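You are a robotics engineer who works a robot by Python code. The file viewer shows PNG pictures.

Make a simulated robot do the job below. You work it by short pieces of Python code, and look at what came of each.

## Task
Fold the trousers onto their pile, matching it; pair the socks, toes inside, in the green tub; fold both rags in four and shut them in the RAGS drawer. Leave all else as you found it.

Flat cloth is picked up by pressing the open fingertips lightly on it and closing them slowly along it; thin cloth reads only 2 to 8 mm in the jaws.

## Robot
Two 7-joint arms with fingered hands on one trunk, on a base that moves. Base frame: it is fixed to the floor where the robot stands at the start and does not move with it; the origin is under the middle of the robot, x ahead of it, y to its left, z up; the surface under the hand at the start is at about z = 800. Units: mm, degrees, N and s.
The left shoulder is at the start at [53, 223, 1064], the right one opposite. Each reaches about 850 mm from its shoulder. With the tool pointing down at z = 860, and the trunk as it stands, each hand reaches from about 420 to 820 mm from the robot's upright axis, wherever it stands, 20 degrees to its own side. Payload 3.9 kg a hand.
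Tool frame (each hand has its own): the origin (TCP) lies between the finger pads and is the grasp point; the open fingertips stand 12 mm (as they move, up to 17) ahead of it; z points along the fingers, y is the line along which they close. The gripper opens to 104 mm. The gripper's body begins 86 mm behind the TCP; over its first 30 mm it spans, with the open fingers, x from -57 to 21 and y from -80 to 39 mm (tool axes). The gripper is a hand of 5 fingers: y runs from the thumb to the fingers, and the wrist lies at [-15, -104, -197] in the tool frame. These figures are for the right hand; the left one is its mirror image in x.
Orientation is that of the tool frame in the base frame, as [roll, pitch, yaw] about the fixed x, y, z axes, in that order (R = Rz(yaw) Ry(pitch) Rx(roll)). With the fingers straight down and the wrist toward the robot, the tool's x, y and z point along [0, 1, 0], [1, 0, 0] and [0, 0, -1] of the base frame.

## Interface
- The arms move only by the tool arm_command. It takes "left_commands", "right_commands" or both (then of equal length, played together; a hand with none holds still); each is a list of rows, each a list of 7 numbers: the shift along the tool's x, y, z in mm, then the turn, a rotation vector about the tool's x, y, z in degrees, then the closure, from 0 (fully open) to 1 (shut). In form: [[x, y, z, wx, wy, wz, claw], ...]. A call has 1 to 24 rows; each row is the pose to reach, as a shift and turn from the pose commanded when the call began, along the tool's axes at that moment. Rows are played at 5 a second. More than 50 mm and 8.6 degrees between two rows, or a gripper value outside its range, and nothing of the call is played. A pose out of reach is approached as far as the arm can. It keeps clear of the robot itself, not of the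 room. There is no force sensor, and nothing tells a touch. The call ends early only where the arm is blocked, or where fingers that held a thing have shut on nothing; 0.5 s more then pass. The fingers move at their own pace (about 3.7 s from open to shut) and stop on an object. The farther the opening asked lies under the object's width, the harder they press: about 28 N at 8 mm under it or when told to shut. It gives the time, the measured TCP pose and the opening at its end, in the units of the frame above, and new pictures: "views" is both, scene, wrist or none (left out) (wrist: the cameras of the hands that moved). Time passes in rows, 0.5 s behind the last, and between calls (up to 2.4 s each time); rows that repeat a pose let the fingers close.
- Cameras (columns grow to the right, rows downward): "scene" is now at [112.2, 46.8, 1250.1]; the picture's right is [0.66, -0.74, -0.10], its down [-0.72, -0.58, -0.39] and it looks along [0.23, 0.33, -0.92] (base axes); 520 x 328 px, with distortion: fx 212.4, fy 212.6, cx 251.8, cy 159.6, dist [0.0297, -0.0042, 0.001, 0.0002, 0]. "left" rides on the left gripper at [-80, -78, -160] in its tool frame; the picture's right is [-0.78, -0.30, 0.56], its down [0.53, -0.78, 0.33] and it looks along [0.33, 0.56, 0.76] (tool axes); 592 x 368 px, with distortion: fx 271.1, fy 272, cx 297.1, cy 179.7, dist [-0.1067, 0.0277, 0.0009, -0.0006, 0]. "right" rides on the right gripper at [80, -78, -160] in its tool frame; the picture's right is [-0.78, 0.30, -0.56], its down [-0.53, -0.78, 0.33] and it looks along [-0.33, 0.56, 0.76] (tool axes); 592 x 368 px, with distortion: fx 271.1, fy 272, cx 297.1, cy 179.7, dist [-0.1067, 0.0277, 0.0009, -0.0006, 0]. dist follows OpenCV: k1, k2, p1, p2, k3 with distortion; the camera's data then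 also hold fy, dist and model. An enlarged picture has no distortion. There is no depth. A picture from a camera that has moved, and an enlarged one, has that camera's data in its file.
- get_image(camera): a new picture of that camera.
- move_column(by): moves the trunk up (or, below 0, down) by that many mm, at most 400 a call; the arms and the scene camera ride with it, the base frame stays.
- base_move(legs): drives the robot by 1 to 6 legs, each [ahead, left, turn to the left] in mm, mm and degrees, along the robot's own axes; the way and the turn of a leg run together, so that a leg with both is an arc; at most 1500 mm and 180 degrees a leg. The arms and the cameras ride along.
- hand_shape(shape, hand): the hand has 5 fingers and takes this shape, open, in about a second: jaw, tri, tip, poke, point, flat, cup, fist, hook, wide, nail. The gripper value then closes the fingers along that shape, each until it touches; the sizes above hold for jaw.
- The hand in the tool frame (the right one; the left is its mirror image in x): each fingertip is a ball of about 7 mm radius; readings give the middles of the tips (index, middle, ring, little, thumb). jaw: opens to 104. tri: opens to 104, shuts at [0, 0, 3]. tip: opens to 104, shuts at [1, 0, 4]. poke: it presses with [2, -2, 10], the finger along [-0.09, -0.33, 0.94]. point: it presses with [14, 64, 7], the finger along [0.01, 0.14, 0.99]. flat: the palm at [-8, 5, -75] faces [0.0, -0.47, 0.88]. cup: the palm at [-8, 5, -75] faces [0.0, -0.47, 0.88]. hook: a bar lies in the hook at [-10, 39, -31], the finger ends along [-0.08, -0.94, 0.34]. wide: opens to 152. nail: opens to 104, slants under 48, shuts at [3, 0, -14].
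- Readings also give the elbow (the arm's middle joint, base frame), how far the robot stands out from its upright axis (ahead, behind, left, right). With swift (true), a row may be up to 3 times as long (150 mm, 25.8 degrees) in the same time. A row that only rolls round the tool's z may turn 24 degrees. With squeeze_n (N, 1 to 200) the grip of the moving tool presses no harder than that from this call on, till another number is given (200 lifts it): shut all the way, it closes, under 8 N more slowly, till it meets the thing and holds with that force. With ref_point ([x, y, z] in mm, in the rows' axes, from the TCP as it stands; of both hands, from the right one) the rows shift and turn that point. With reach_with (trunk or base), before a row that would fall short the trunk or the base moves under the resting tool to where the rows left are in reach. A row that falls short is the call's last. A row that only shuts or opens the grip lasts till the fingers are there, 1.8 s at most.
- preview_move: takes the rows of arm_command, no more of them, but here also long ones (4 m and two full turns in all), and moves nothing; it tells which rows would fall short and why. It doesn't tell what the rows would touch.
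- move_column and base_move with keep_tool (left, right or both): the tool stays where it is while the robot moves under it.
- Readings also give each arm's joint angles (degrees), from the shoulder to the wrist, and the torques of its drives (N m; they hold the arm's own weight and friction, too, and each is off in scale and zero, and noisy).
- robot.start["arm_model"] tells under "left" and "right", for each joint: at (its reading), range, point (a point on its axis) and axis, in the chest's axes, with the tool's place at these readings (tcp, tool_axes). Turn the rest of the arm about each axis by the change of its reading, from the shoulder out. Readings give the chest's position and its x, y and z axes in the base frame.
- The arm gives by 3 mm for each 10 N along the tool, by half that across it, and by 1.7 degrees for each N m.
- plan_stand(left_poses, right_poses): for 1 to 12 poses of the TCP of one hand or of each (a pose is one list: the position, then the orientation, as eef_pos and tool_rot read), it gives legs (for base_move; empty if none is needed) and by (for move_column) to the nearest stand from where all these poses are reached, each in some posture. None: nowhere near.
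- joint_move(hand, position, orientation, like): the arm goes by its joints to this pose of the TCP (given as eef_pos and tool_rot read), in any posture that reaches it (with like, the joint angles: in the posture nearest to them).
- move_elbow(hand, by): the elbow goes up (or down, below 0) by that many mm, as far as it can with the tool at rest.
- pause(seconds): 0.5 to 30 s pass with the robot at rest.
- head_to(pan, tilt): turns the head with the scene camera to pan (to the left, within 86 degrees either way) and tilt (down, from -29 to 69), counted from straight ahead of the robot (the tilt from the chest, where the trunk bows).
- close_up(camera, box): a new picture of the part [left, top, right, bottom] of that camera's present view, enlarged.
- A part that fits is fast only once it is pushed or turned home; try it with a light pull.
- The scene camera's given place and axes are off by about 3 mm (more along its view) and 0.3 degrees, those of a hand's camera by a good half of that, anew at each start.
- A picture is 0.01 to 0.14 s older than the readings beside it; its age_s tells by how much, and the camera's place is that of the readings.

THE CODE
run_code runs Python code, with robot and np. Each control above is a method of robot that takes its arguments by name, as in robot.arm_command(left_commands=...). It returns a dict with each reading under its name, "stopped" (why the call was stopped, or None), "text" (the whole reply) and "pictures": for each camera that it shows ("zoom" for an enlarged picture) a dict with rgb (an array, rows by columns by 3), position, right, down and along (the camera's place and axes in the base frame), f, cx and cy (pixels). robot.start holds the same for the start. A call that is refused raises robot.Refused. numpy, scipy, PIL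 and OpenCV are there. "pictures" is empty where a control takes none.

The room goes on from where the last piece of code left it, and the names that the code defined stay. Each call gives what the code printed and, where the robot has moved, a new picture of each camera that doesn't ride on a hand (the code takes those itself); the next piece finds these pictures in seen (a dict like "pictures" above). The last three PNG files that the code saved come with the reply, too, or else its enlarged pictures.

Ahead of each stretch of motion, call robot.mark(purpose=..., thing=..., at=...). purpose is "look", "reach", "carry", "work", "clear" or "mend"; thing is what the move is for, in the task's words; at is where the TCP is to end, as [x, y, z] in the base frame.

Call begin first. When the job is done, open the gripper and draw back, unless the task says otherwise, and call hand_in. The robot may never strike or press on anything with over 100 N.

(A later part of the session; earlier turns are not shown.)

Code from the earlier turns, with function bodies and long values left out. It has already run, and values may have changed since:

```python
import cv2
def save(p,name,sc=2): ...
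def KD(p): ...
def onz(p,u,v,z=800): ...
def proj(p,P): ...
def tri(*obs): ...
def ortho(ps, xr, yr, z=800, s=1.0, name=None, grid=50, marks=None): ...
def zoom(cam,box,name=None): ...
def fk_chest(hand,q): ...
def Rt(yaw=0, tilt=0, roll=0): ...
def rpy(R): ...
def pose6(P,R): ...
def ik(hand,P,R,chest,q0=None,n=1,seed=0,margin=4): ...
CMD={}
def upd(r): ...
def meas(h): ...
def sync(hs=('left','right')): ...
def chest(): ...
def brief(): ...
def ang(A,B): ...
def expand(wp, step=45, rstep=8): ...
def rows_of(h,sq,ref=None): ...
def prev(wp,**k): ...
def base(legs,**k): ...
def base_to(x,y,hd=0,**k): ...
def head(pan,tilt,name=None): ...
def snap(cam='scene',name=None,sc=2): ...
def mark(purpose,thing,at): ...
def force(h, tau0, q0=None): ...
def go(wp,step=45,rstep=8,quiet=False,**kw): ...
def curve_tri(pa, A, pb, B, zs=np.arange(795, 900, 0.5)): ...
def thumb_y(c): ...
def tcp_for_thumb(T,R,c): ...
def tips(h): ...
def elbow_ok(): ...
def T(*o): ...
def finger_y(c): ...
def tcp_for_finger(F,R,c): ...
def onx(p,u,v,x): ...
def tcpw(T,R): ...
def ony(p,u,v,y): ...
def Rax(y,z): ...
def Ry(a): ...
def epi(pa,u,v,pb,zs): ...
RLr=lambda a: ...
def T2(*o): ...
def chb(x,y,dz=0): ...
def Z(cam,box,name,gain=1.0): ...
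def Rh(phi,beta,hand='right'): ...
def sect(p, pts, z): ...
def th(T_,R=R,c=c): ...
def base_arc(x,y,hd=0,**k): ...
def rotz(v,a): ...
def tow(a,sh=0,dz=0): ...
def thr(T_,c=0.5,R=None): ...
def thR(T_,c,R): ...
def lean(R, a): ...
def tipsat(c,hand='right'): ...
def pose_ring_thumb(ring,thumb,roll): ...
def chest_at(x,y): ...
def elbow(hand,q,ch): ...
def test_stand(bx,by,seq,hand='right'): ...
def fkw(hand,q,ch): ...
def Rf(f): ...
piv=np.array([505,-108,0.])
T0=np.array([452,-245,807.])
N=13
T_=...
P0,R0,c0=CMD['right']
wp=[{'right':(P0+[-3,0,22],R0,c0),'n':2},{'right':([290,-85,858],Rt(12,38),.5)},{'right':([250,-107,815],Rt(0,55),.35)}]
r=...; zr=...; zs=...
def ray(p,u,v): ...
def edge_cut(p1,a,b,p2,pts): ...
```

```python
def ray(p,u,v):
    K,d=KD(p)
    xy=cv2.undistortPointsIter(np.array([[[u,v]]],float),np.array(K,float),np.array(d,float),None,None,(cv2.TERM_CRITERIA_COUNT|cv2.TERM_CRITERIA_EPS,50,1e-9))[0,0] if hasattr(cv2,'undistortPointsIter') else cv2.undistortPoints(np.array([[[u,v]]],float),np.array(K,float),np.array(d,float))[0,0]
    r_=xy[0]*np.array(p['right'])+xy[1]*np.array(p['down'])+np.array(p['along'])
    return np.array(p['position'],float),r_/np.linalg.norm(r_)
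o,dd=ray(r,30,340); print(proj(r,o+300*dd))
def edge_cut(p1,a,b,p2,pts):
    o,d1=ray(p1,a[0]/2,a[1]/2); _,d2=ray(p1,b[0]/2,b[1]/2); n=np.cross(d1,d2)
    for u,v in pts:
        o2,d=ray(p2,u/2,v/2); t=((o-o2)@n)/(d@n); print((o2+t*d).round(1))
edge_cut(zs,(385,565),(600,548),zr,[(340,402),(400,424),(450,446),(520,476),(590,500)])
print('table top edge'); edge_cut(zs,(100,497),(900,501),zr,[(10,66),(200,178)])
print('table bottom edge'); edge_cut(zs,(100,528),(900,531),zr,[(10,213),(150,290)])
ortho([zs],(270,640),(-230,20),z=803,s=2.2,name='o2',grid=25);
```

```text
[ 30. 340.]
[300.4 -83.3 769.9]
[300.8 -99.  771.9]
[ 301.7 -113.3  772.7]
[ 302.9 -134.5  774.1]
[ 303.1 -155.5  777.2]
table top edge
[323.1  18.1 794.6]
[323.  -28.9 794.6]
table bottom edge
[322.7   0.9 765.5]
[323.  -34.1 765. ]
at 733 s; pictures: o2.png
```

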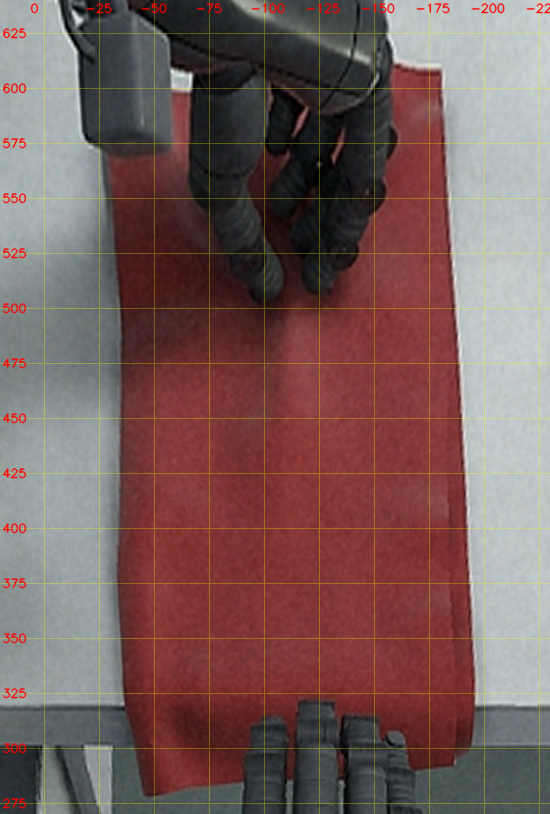

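```python
Rg=Rt(1,56); y=-105
wp=[{'right':thR([272,y,756],.3,Rg)},{'right':thR([302,y,755],.3,Rg),'n':2},{'right':thR([302,y,780],.42,Rt(1,54)),'n':3},{'right':thR([301,y,800],.62,Rt(1,50)),'n':4}]
r=prev(wp)
if 'every row' in r['text']:
    go(wp)
    print(tips('right'))
    zr=Z('right',[190,150,400,330],'zr',1.5); zs=Z('scene',[215,150,305,215],'zs')
```

```text
11 rows: every row is in reach
right fingertips at the last pose, as now bent (base frame): [[345.0, -97.0, 852.0], [346.0, -114.0, 853.0], [344.0, -131.0, 854.0], [335.0, -145.0, 864.0], [292.0, -104.0, 790.0]]
t 735.9 stopped None base [-117.9, -101.7, 0.4] chest [-133.3, -102.8, 1174.3]
  left [504.9, -107.3, 812.7] [179.6, 0.1, 20.3] w 11.2 cmd [ 505.  -108.   810.7] 0.85 q [67, 3, -58, 36, 80, -60, -52] elb [207.0, 120.0, 1044.0]
  right [315.9, -103.4, 823.4] [130.1, -0.1, 90.9] w 39.2 cmd [ 316.5 -104.7  823.2] 0.62 q [13, 16, -66, 106, -67, -67, 83] elb [-23.0, -400.0, 861.0]
[[ 334.   -97.2  840.7]
 [ 336.5 -114.1  842.9]
 [ 334.2 -130.7  841.1]
 [ 324.1 -146.6  851.2]
 [ 302.3 -103.6  803.8]]
at 736 s; pictures: scene, zr.png, zs.png
```

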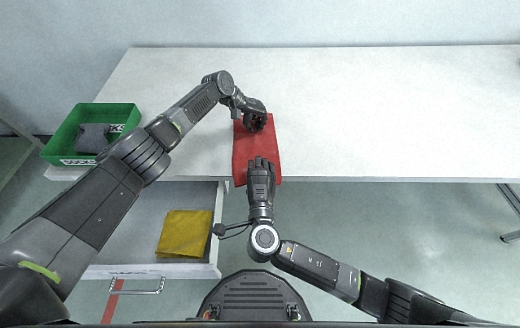

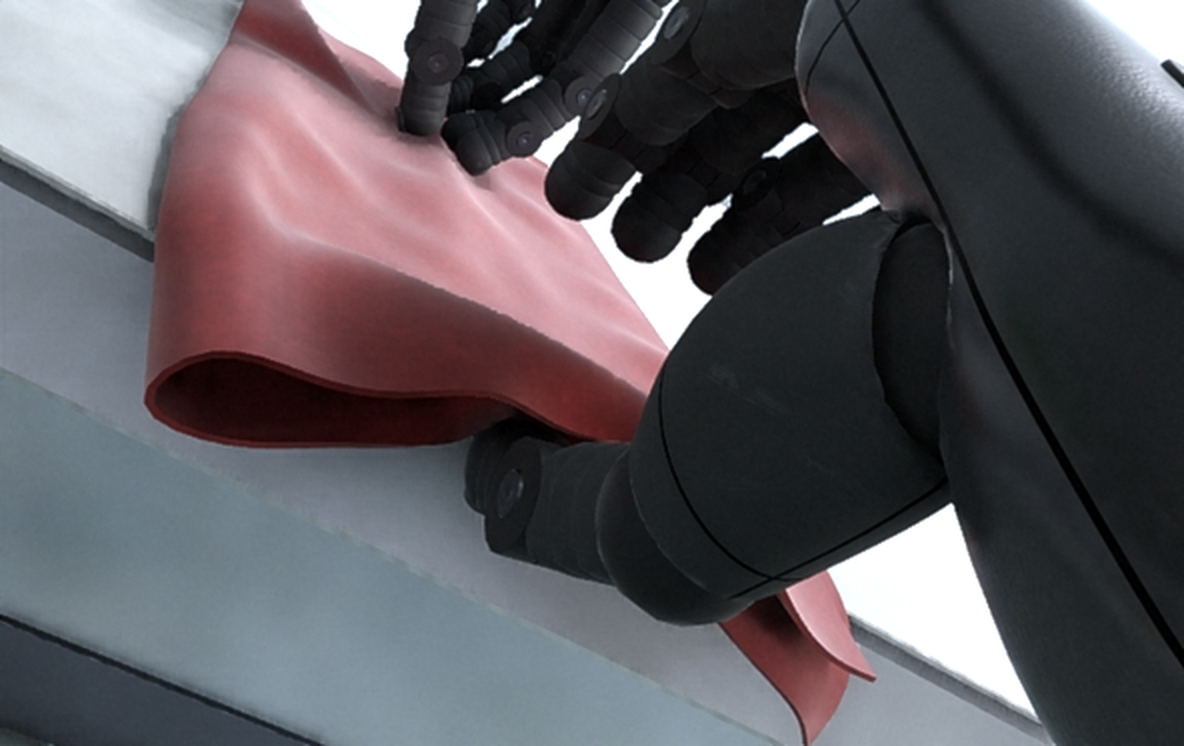

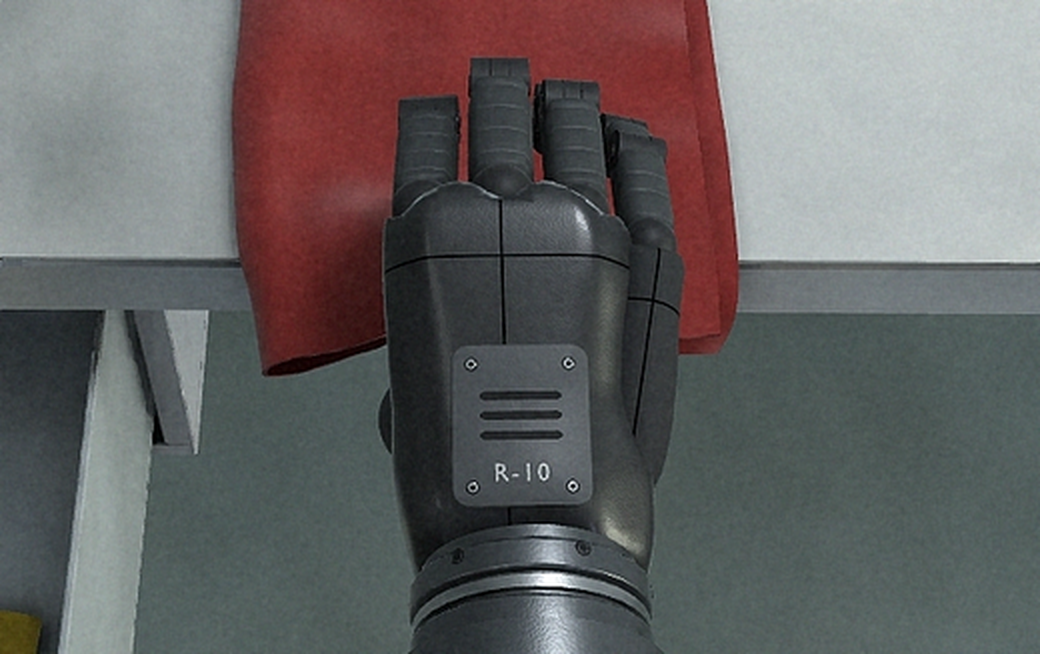

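```python
print(ony(zr,510/2,402/2,-102))
Rg=Rt(1,50)
wp=[{'right':thR([303,y,801],.75,Rg),'n':2},{'right':thR([303,y,802],.9,Rg),'n':3},{'right':thR([303,y,803],1,Rg),'n':2},{'right':thR([303,y,803],1,Rg),'n':2}]
go(wp,squeeze_n=18)
print(tips('right'))
zr=Z('right',[190,150,400,330],'zr',1.5)
```

```text
[ 316.  -102.   804.7]
t 738.6 stopped None base [-117.9, -101.7, 0.4] chest [-133.4, -102.8, 1174.3]
  left [504.9, -107.3, 812.7] [179.6, 0.1, 20.3] w 11.2 cmd [ 505.  -108.   810.7] 0.85 q [67, 3, -58, 36, 80, -60, -52] elb [207.0, 120.0, 1044.0]
  right [305.1, -103.7, 811.5] [130.0, -0.1, 90.9] w 0.0 cmd [ 305.8 -105.   811.1] 1.0 q [12, 16, -67, 105, -70, -67, 85] elb [-32.0, -401.0, 860.0]
[[ 311.7  -96.8  811.5]
 [ 310.6 -115.   811. ]
 [ 305.6 -131.3  810.2]
 [ 298.  -146.5  820.3]
 [ 301.5 -103.2  800.4]]
at 740 s; pictures: scene, zr.png
```

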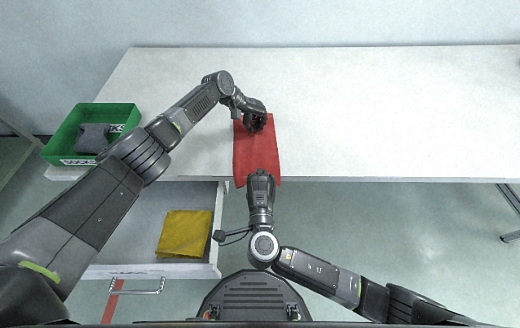

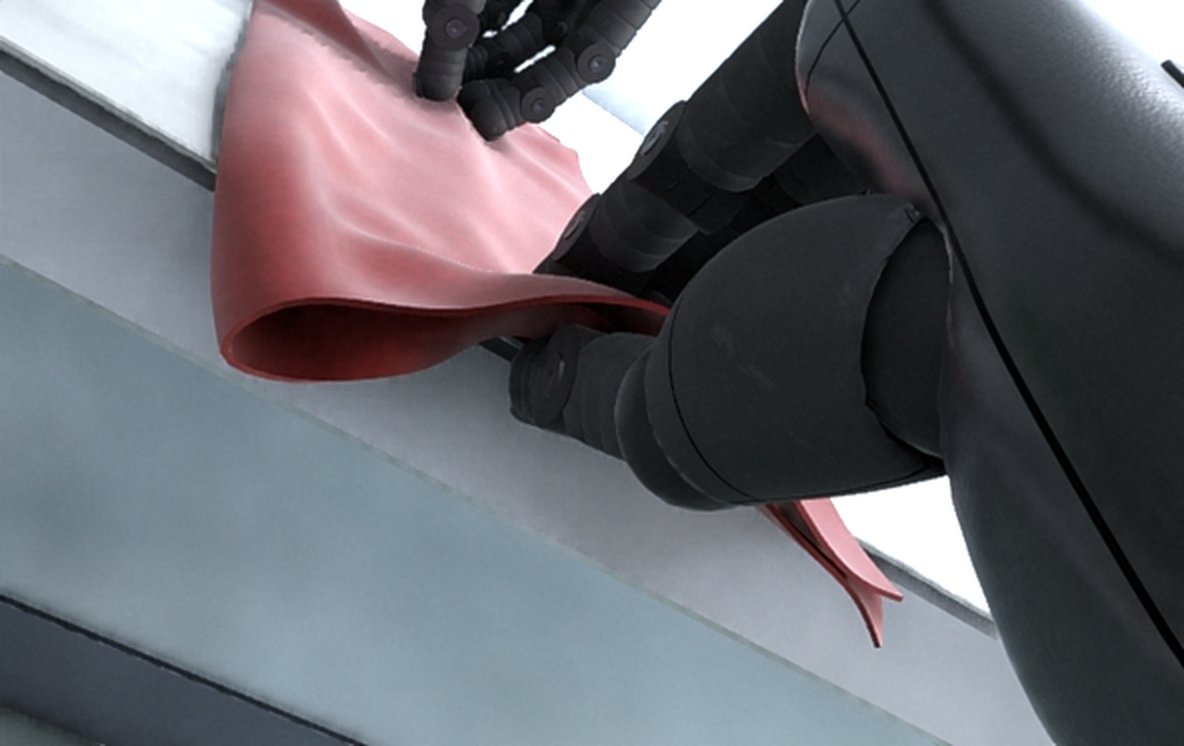

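```python
wp=[{'left':([505,-106,838],Rt(-70),.85),'n':2},
    {'left':([470,-30,875],Rt(-68),.8),'right':([280,y,835],Rt(1,44),1),'n':3},
    {'left':([425,45,885],Rt(-65),.7),'right':([245,y,875],Rt(1,32),1),'n':3},
    {'left':([410,70,885],Rt(-65),.7),'right':([217,y,922],Rt(1,18),1),'n':4}]
r=prev(wp)
if 'every row' in r['text']:
    mark('work','red rag',[420,y,815])
    go(wp)
    l=snap('left','l'); r=snap('right','r'); zs=Z('scene',[205,100,325,215],'zs')
```

```text
12 rows: every row is in reach
left fingertips at the last pose, as now bent (base frame): [[408.0, 60.0, 882.0], [424.0, 65.0, 882.0], [437.0, 78.0, 885.0], [451.0, 82.0, 897.0], [404.0, 83.0, 883.0]]
right fingertips at the last pose, as now bent (base frame): [[223.0, -102.0, 920.0], [220.0, -117.0, 918.0], [216.0, -132.0, 922.0], [216.0, -147.0, 934.0], [208.0, -106.0, 915.0]]
t 743.7 stopped None base [-117.9, -101.7, 0.4] chest [-133.4, -101.1, 1174.3]
  left [409.0, 72.4, 885.1] [179.7, -0.1, 25.1] w 30.4 cmd [410.  70. 885.] 0.7 q [58, 42, -54, 87, 84, -67, -32] elb [121.0, 330.0, 1042.0]
  right [216.9, -103.6, 922.3] [162.0, 0.1, 91.1] w 0.0 cmd [ 217. -105.  922.] 1.0 q [13, 1, -58, 137, -36, -105, 37] elb [-20.0, -312.0, 854.0]
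at 747 s; pictures: scene, l.png, r.png, zs.png
```

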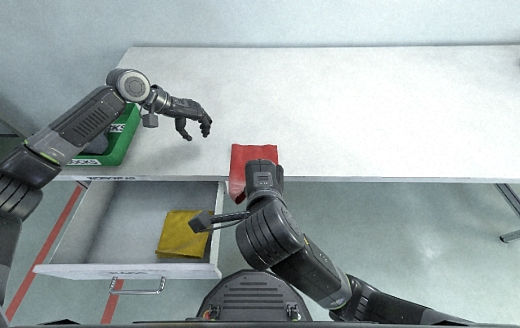

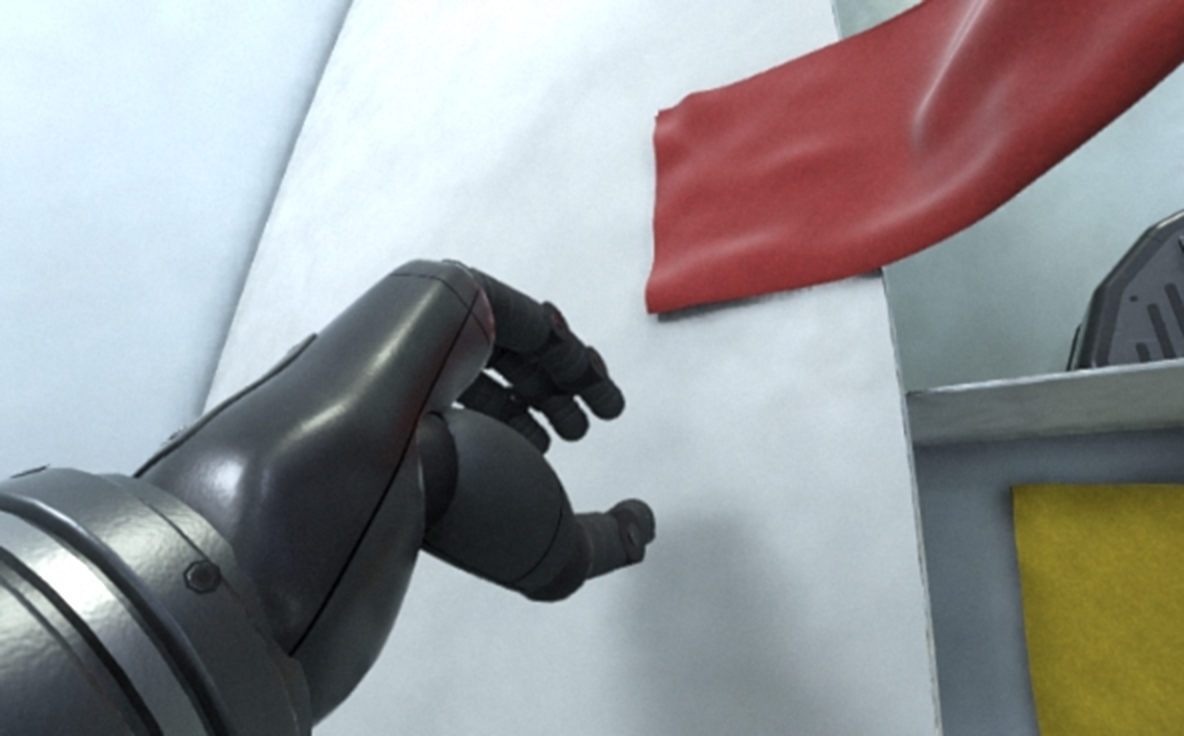

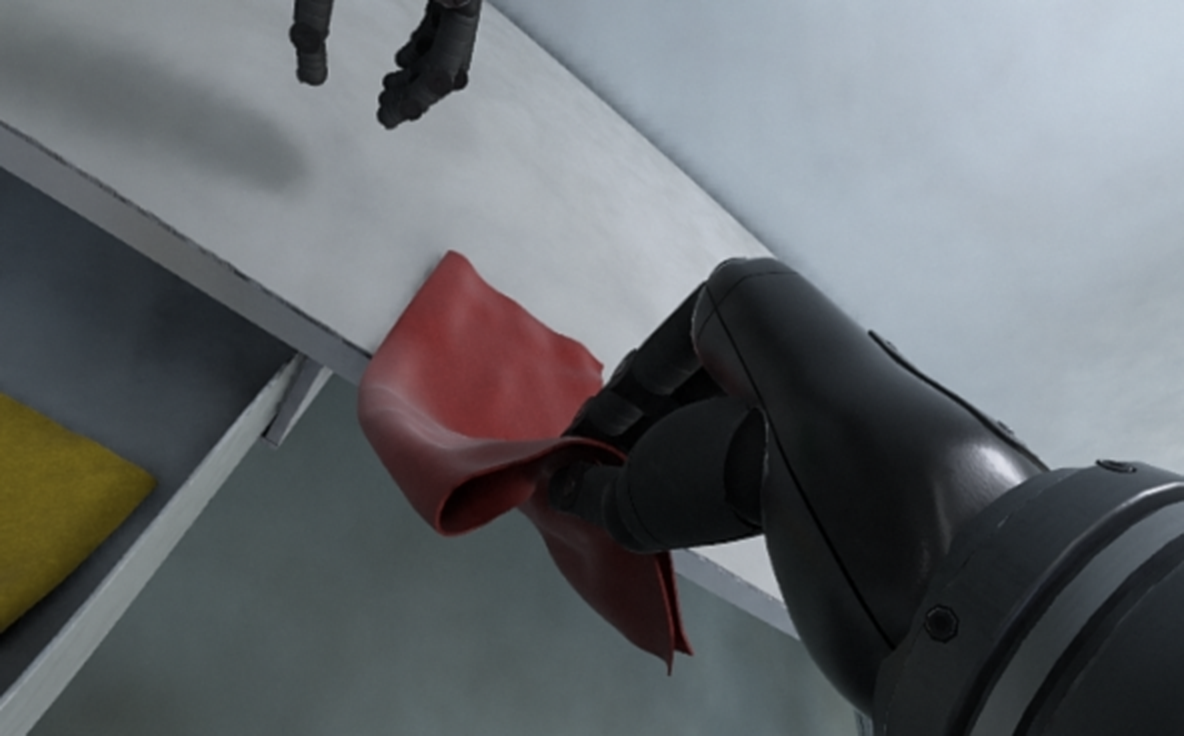

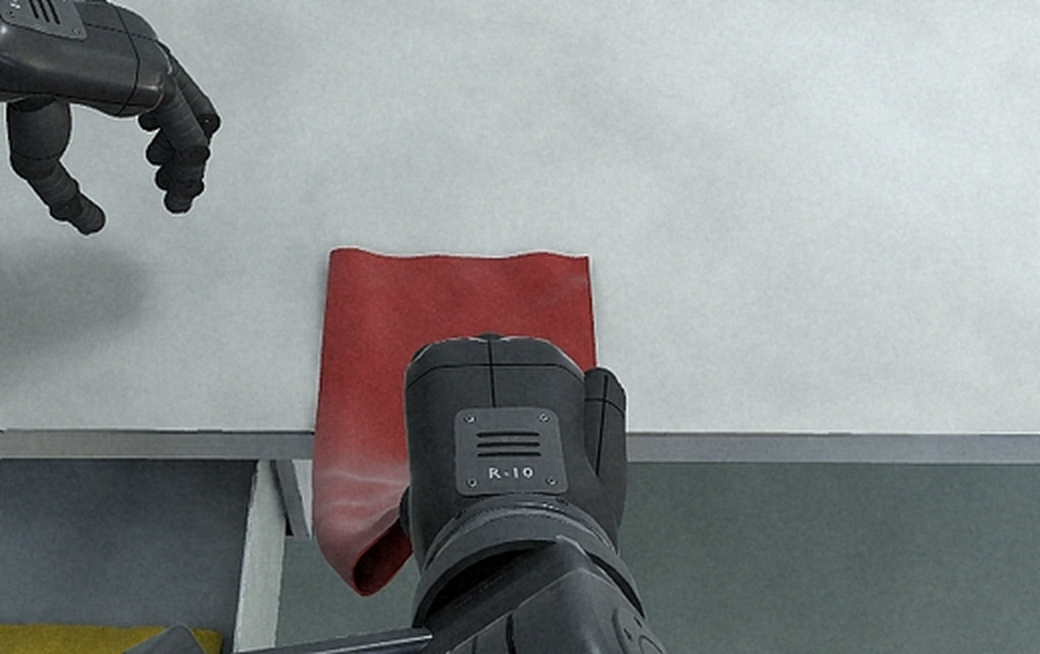

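```python
print('roll far',T2((l,648,312),(r,447,252)),'loose far',T2((l,657,112),(r,603,366)),onz(l,657/2,112/2,804))
print('mid far',onz(l,655/2,200/2,804),'table edge',onz(l,900/2,380/2,800))
print('held roll corner',T2((r,443,534),(zs,365,595)))
for z_ in (900,915,930): print(onz(r,690/2,655/2,z_),onz(r,670/2,672/2,z_))
for t1,t2 in [(0,-15),(-8,-25),(-15,-35)]:
    wp=[{'right':([275,y,945],Rt(1,5),1)},{'right':([330,y,940],Rt(1,t1),1)},{'right':([385,y,910],Rt(1,t2),1)},{'right':([420,y,865],Rt(1,t2-8),1)},{'right':([432,y,818],Rt(1,-30),1)}]
    prev(wp)
```

```text
roll far (array([437.5, -25.9, 806.3]), [1.4, 1.4]) loose far (array([ 436. , -178.4,  804.6]), [0.6, 0.6]) [ 436.8 -180.   804. ]
mid far [ 437.  -105.5  804. ] table edge [317.7  28.5 800. ]
held roll corner (array([172.9, -68. , 913.4]), [0.7, 0.7])
[ 181.1 -180.5  900. ] [ 171.4 -170.2  900. ]
[ 172.2 -165.1  915. ] [ 163.5 -155.8  915. ]
[ 163.3 -149.6  930. ] [ 155.6 -141.4  930. ]
10 rows: every row is in reach
right fingertips at the last pose, as now bent (base frame): [[434.0, -102.0, 813.0], [431.0, -116.0, 813.0], [431.0, -132.0, 819.0], [440.0, -147.0, 828.0], [421.0, -106.0, 820.0]]
11 rows: right hand would fall short: row 3, 4, 5, 6, 7, 8, 9 (row 3: the arm would meet the robot's body; short by 28.0 mm and 7.0 degrees; another posture of the arm reaches the last pose; with reach_with the robot looks for a place from which the rows are in reach)
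right fingertips at the last pose, as now bent (base frame): [[434.0, -102.0, 813.0], [431.0, -116.0, 813.0], [431.0, -132.0, 819.0], [440.0, -147.0, 828.0], [421.0, -106.0, 820.0]]
12 rows: right hand would fall short: row 3, 4, 5, 6, 7, 8, 9, 10 (row 3: the arm would meet the robot's body; short by 18.0 mm and 7.0 degrees; another posture of the arm reaches the last pose; with reach_with the robot looks for a place from which the rows are in reach)
right fingertips at the last pose, as now bent (base frame): [[434.0, -102.0, 813.0], [431.0, -116.0, 813.0], [431.0, -132.0, 819.0], [440.0, -147.0, 828.0], [421.0, -106.0, 820.0]]
at 751 s; pictures: scene
```

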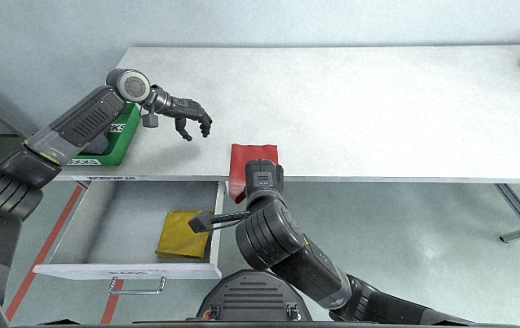

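```python
y=-103
wp=[{'right':([275,y,945],Rt(1,5),1),'n':3},{'right':([330,y,940],Rt(1,0),1),'n':3},{'right':([385,y,905],Rt(1,-15),1),'n':3},{'right':([405,y,875],Rt(1,-23),1),'n':2}]
r=prev(wp)
if 'every row' in r['text']:
    go(wp)
    l=snap('left','l'); r=snap('right','r'); zs=Z('scene',[205,100,325,215],'zs')
```

```text
11 rows: every row is in reach
right fingertips at the last pose, as now bent (base frame): [[408.0, -100.0, 870.0], [405.0, -114.0, 870.0], [404.0, -130.0, 876.0], [412.0, -145.0, 886.0], [394.0, -104.0, 876.0]]
t 757.2 stopped None base [-117.9, -101.7, 0.4] chest [-132.1, -101.1, 1174.5]
  left [409.3, 72.4, 885.0] [179.7, 0.0, 25.1] w 30.4 cmd [410.  70. 885.] 0.7 q [58, 42, -54, 88, 84, -67, -32] elb [121.0, 330.0, 1042.0]
  right [405.3, -101.6, 875.5] [-157.0, -0.2, 91.0] w 0.0 cmd [ 405. -103.  875.] 1.0 q [54, -1, -40, 74, 24, -104, 39] elb [174.0, -305.0, 985.0]
at 760 s; pictures: scene, l.png, r.png, zs.png
```

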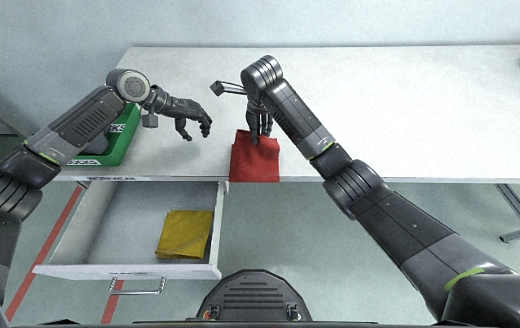

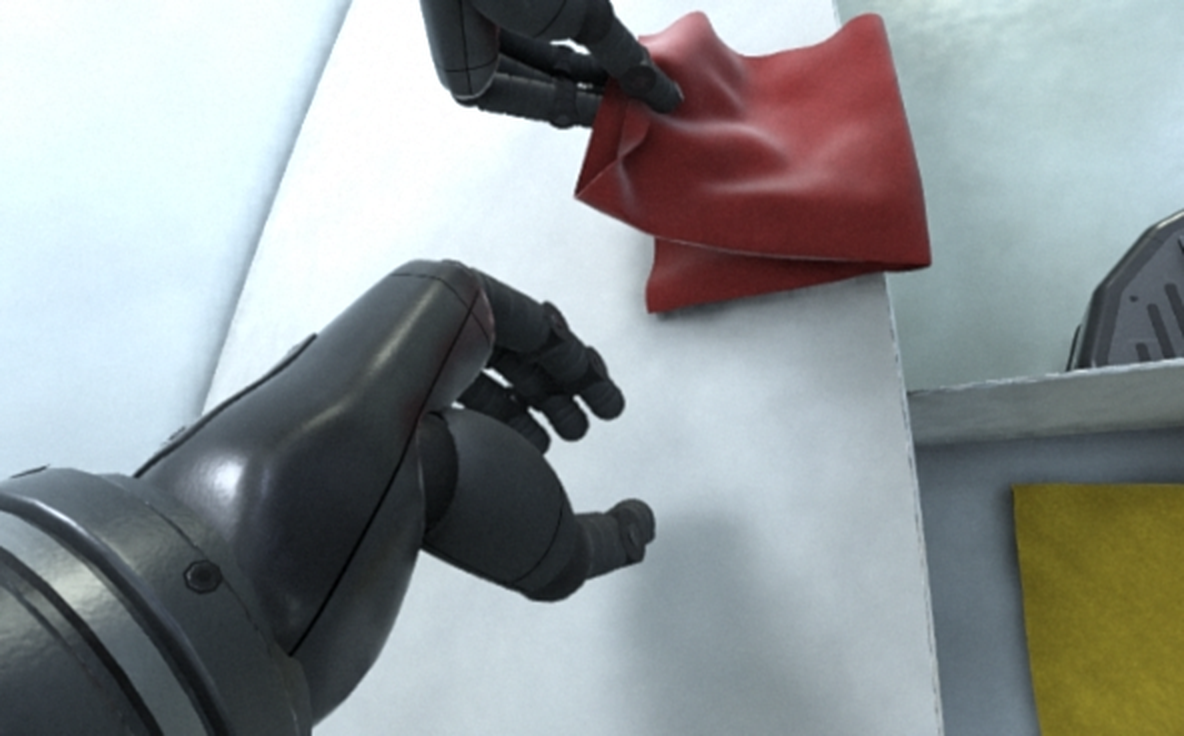

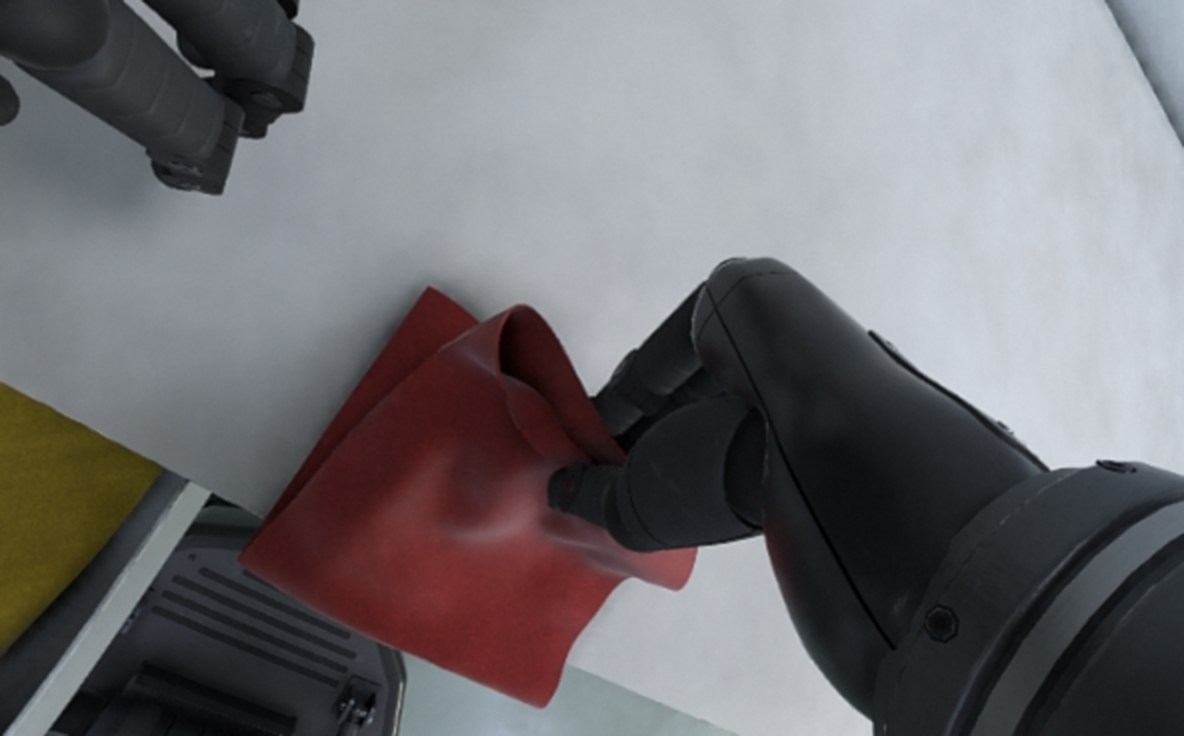

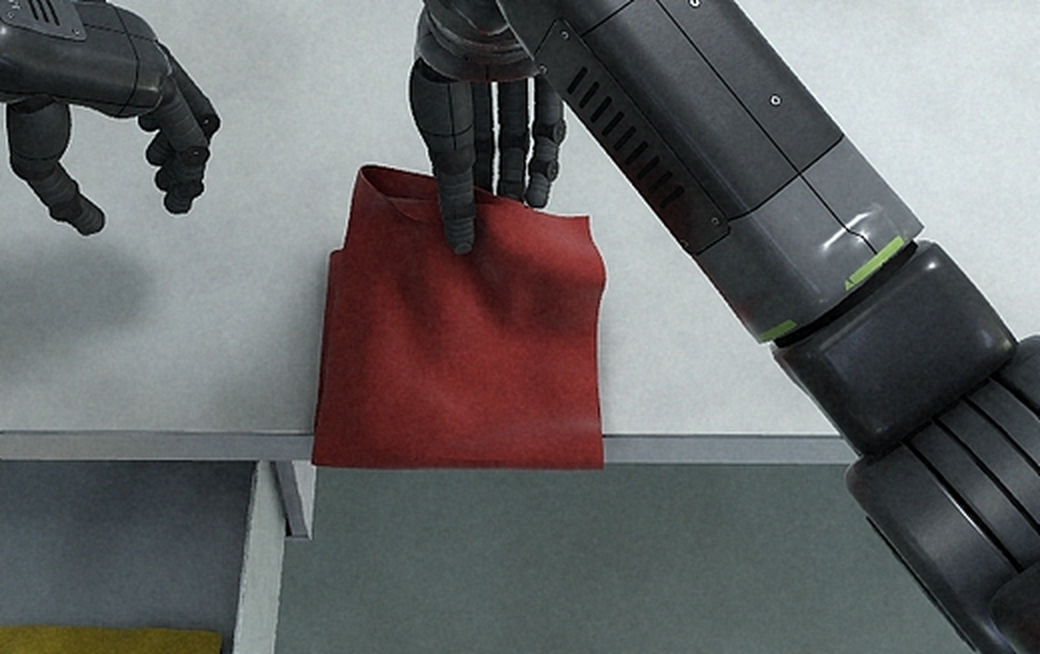

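```python
print('loose corner',T2((zs,589,216),(l,640,38)))
print('roll corner',T2((l,576,196),(r,520,305)))
print('fold roll side',T2((l,930,267),(r,241,562)),'fold loose side',T2((l,872,14),(r,543,707)))
print('far roll',T2((l,648,312),(r,430,287)))
zl=Z('left',[270,0,480,135],'zl',1.1); zr=Z('right',[200,130,400,330],'zr',1.5); zz=Z('scene',[235,125,290,160],'zz',1.1)
```

```text
loose corner (array([ 420.8, -179.3,  862.2]), [3.5, 3.5])
roll corner (array([435.7, -52. , 883.7]), [0.6, 0.6])
fold roll side (array([297.7, -25.4, 794.9]), [1.2, 1.2]) fold loose side (array([ 298.3, -178.7,  810.8]), [0.3, 0.3])
far roll (array([437.8, -26.7, 807.5]), [0.4, 0.4])
at 763 s; pictures: zl.png, zr.png, zz.png
```

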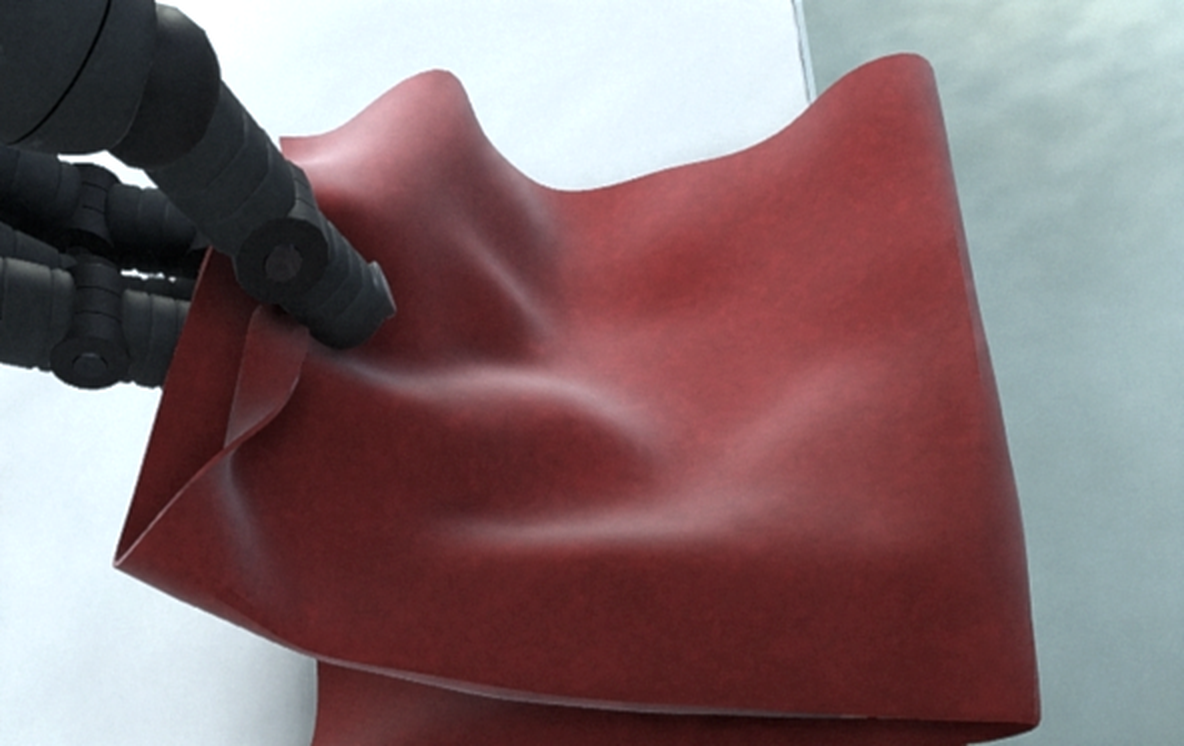

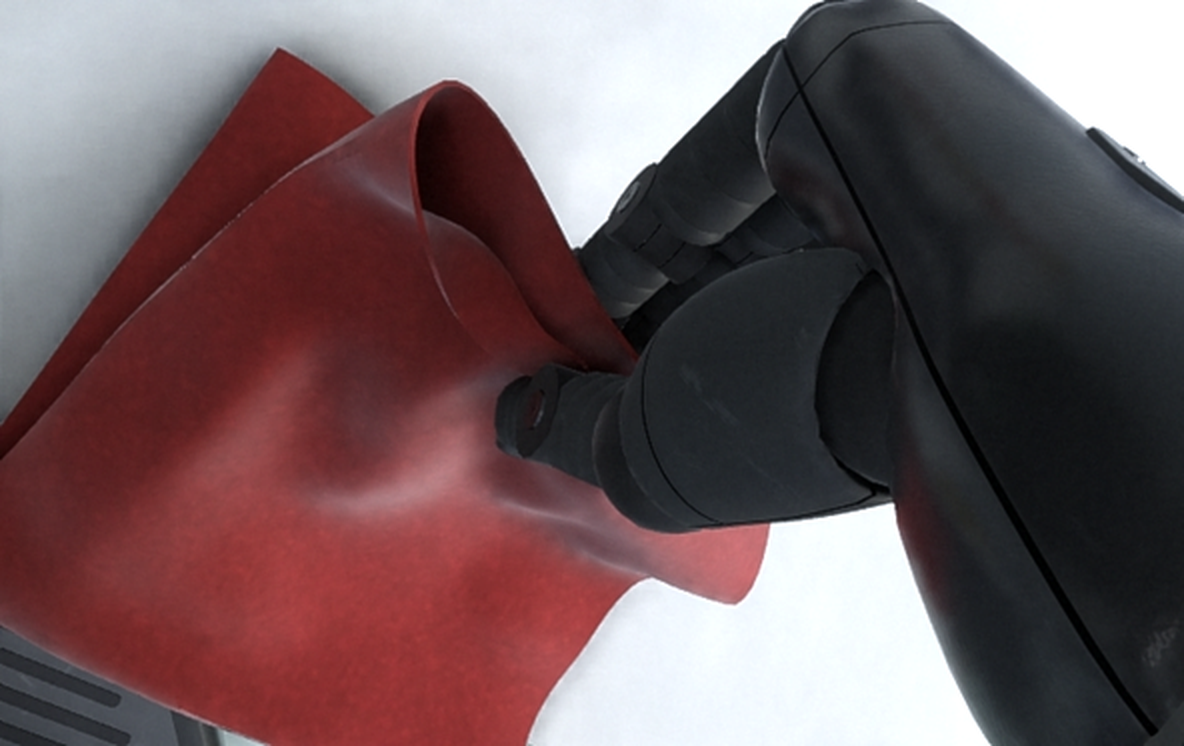

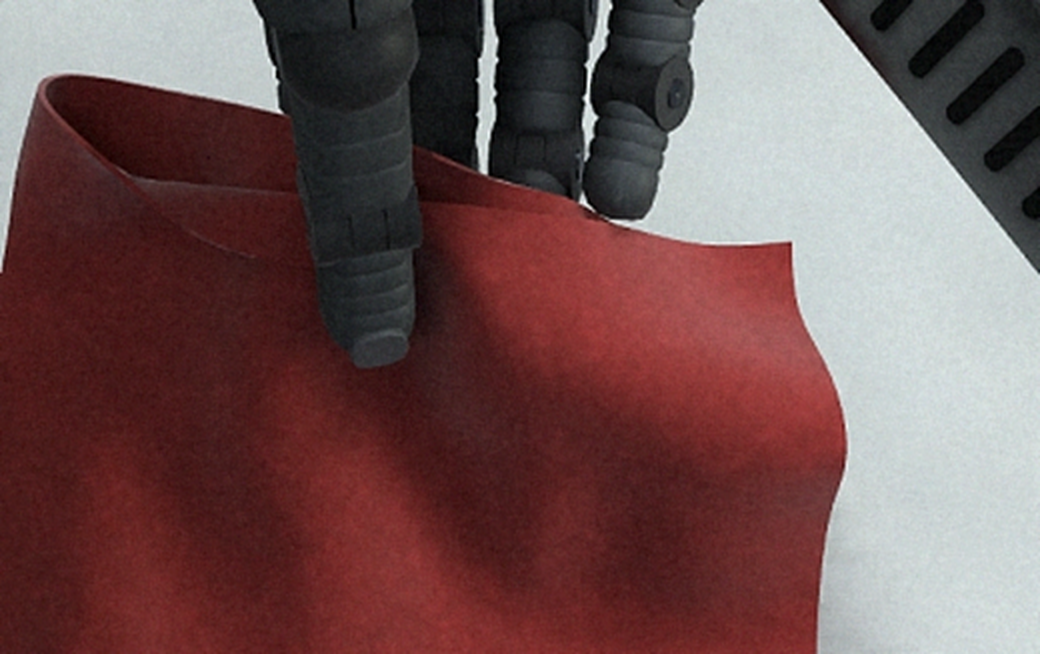

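```python
wp=[{'right':([404,y,850],Rt(1,-27),1),'n':2},{'right':([408,y,822],Rt(1,-30),1),'n':3}]
r=prev(wp)
if 'every row' in r['text']:
    go(wp)
    l=snap('left'); r=snap('right')
    zl=Z('left',[270,0,500,170],'zl',1.1); zr=Z('right',[80,130,400,368],'zr',1.5); zz=Z('scene',[220,125,300,195],'zz',1.1)
```

```text
5 rows: every row is in reach
right fingertips at the last pose, as now bent (base frame): [[409.0, -100.0, 817.0], [406.0, -114.0, 818.0], [407.0, -130.0, 823.0], [416.0, -145.0, 832.0], [397.0, -104.0, 824.0]]
t 765.0 stopped None base [-117.9, -101.7, 0.4] chest [-131.7, -101.1, 1174.1]
  left [409.6, 72.5, 884.9] [179.7, 0.0, 25.1] w 30.4 cmd [410.  70. 885.] 0.7 q [58, 42, -54, 88, 84, -67, -32] elb [121.0, 330.0, 1042.0]
  right [407.9, -102.3, 822.3] [-150.3, 0.3, 91.2] w 0.0 cmd [ 408. -103.  822.] 1.0 q [57, -1, -46, 62, 32, -97, 39] elb [182.0, -306.0, 995.0]
at 765 s; pictures: scene, zl.png, zr.png, zz.png
```

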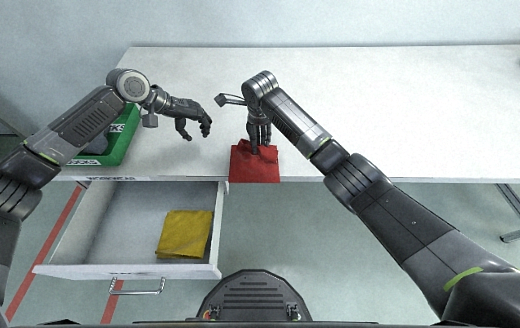

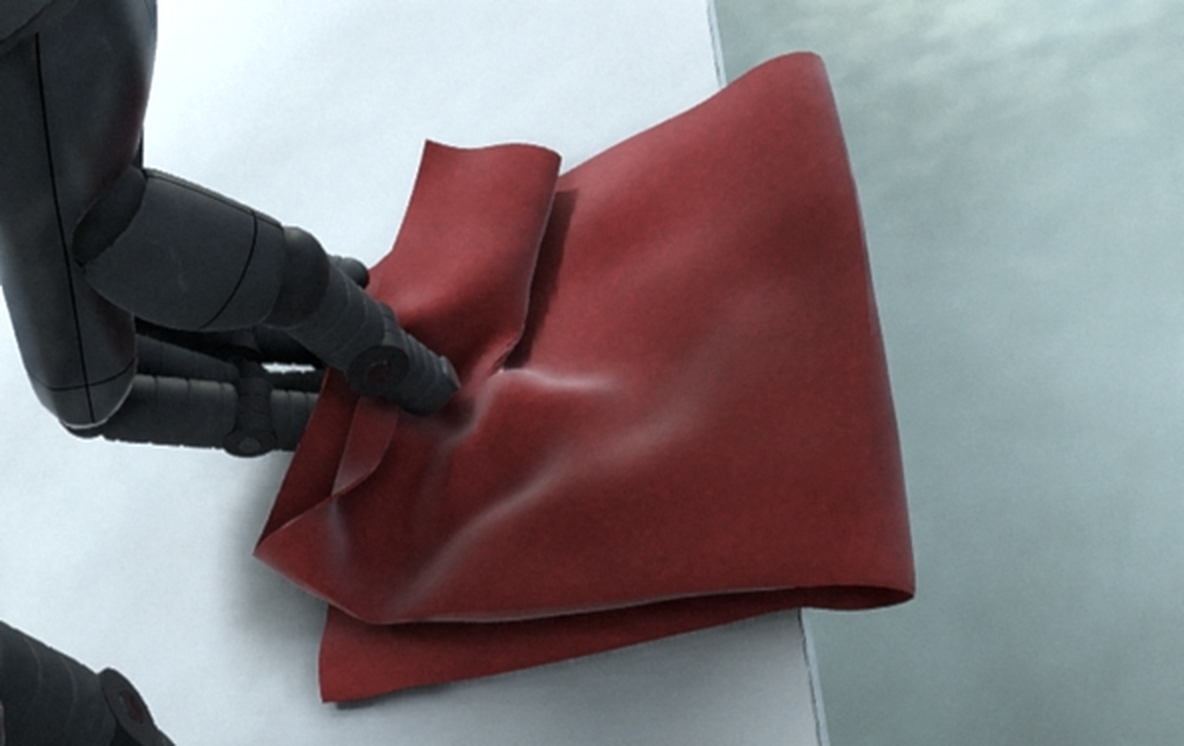

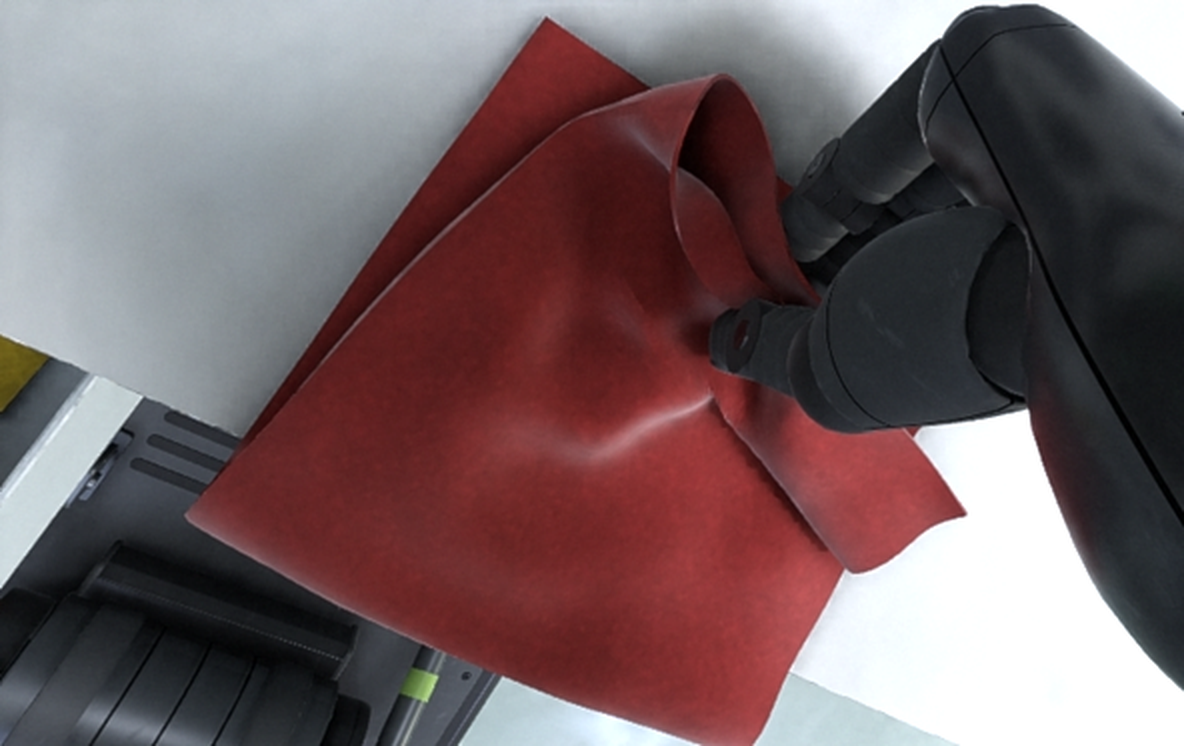

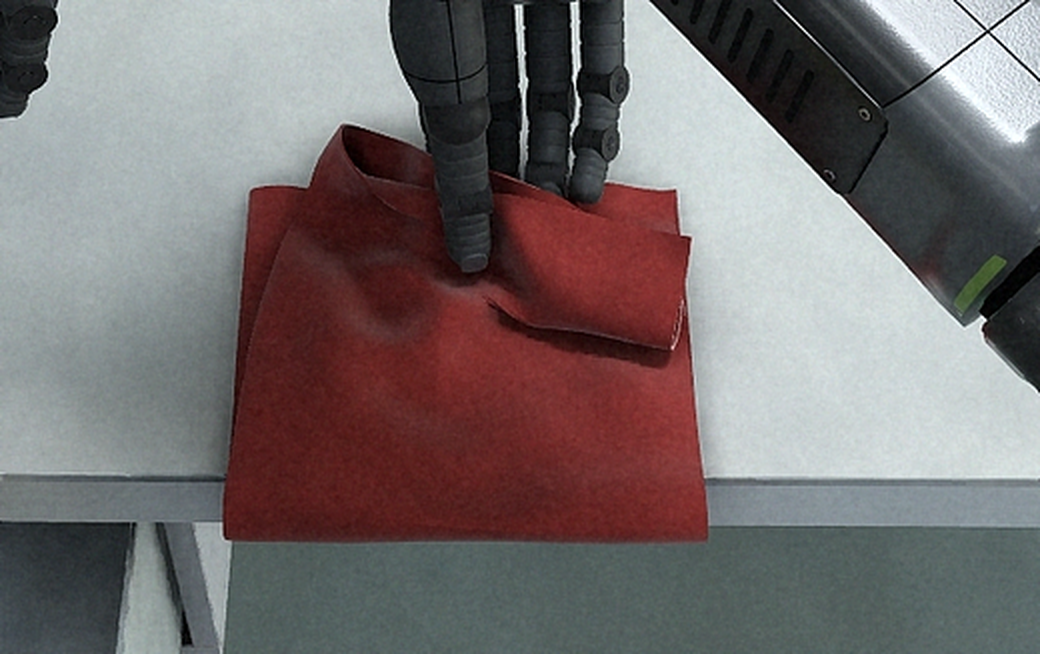

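```python
k=T2((zl,912,595),(zr,187,516))[0]; kn=T2((zl,380,622),(zr,575,120))[0]; tc=T2((zl,256,553),(zr,722,75))[0]; bc=T2((zl,323,701),(zr,547,17))[0]
print(k,kn,tc,bc); print('top len',np.linalg.norm(k-kn)+np.linalg.norm(kn-tc),'bottom',np.linalg.norm(k-bc))
print('loose corner',T2((zl,427,141),(zr,966,515)),'pleat',T2((zl,560,155),(zr,852,572)))
print('fold loose',T2((zl,818,56),(zz,707,540)))
```

```text
[296.6 -23.9 795.6] [418.7 -43.7 805.6] [445.6 -61.7 828.6] [435.8 -24.2 804.8]
top len 163.69041279056597 bottom 139.4573564940737
loose corner (array([ 390. , -179.7,  835.3]), [0.1, 0.1]) pleat (array([ 358. , -173.7,  816.4]), [0.0, 0.0])
fold loose (array([ 294.8, -185.9,  801.4]), [1.2, 1.2])
at 765 s; pictures: none, as the robot has not moved
```

```python
wp=[{'right':([400,y,865],Rt(1,-23),1),'n':2},{'right':([365,y,905],Rt(1,-11),1),'n':3},{'right':([312,y,910],Rt(1,-2),1),'n':3}]
r=prev(wp)
if 'every row' in r['text']:
    mark('mend','red rag',[413,y,820])
    go(wp)
    l=snap('left','l'); r=snap('right','r'); zz=Z('scene',[215,115,305,200],'zz',1.1)
```

```text
8 rows: every row is in reach
right fingertips at the last pose, as now bent (base frame): [[316.0, -100.0, 906.0], [313.0, -114.0, 905.0], [311.0, -130.0, 910.0], [315.0, -145.0, 922.0], [302.0, -104.0, 907.0]]
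t 767.2 stopped None base [-117.9, -101.7, 0.4] chest [-132.4, -101.4, 1174.6]
  left [409.6, 72.4, 884.7] [179.7, 0.0, 25.1] w 30.4 cmd [410.  70. 885.] 0.7 q [58, 42, -54, 88, 84, -67, -32] elb [121.0, 330.0, 1042.0]
  right [311.7, -102.0, 910.1] [-178.1, 0.3, 90.9] w 0.0 cmd [ 312. -103.  910.] 1.0 q [58, 16, -66, 115, 26, -107, 72] elb [175.0, -397.0, 999.0]
at 770 s; pictures: scene, l.png, r.png, zz.png
```

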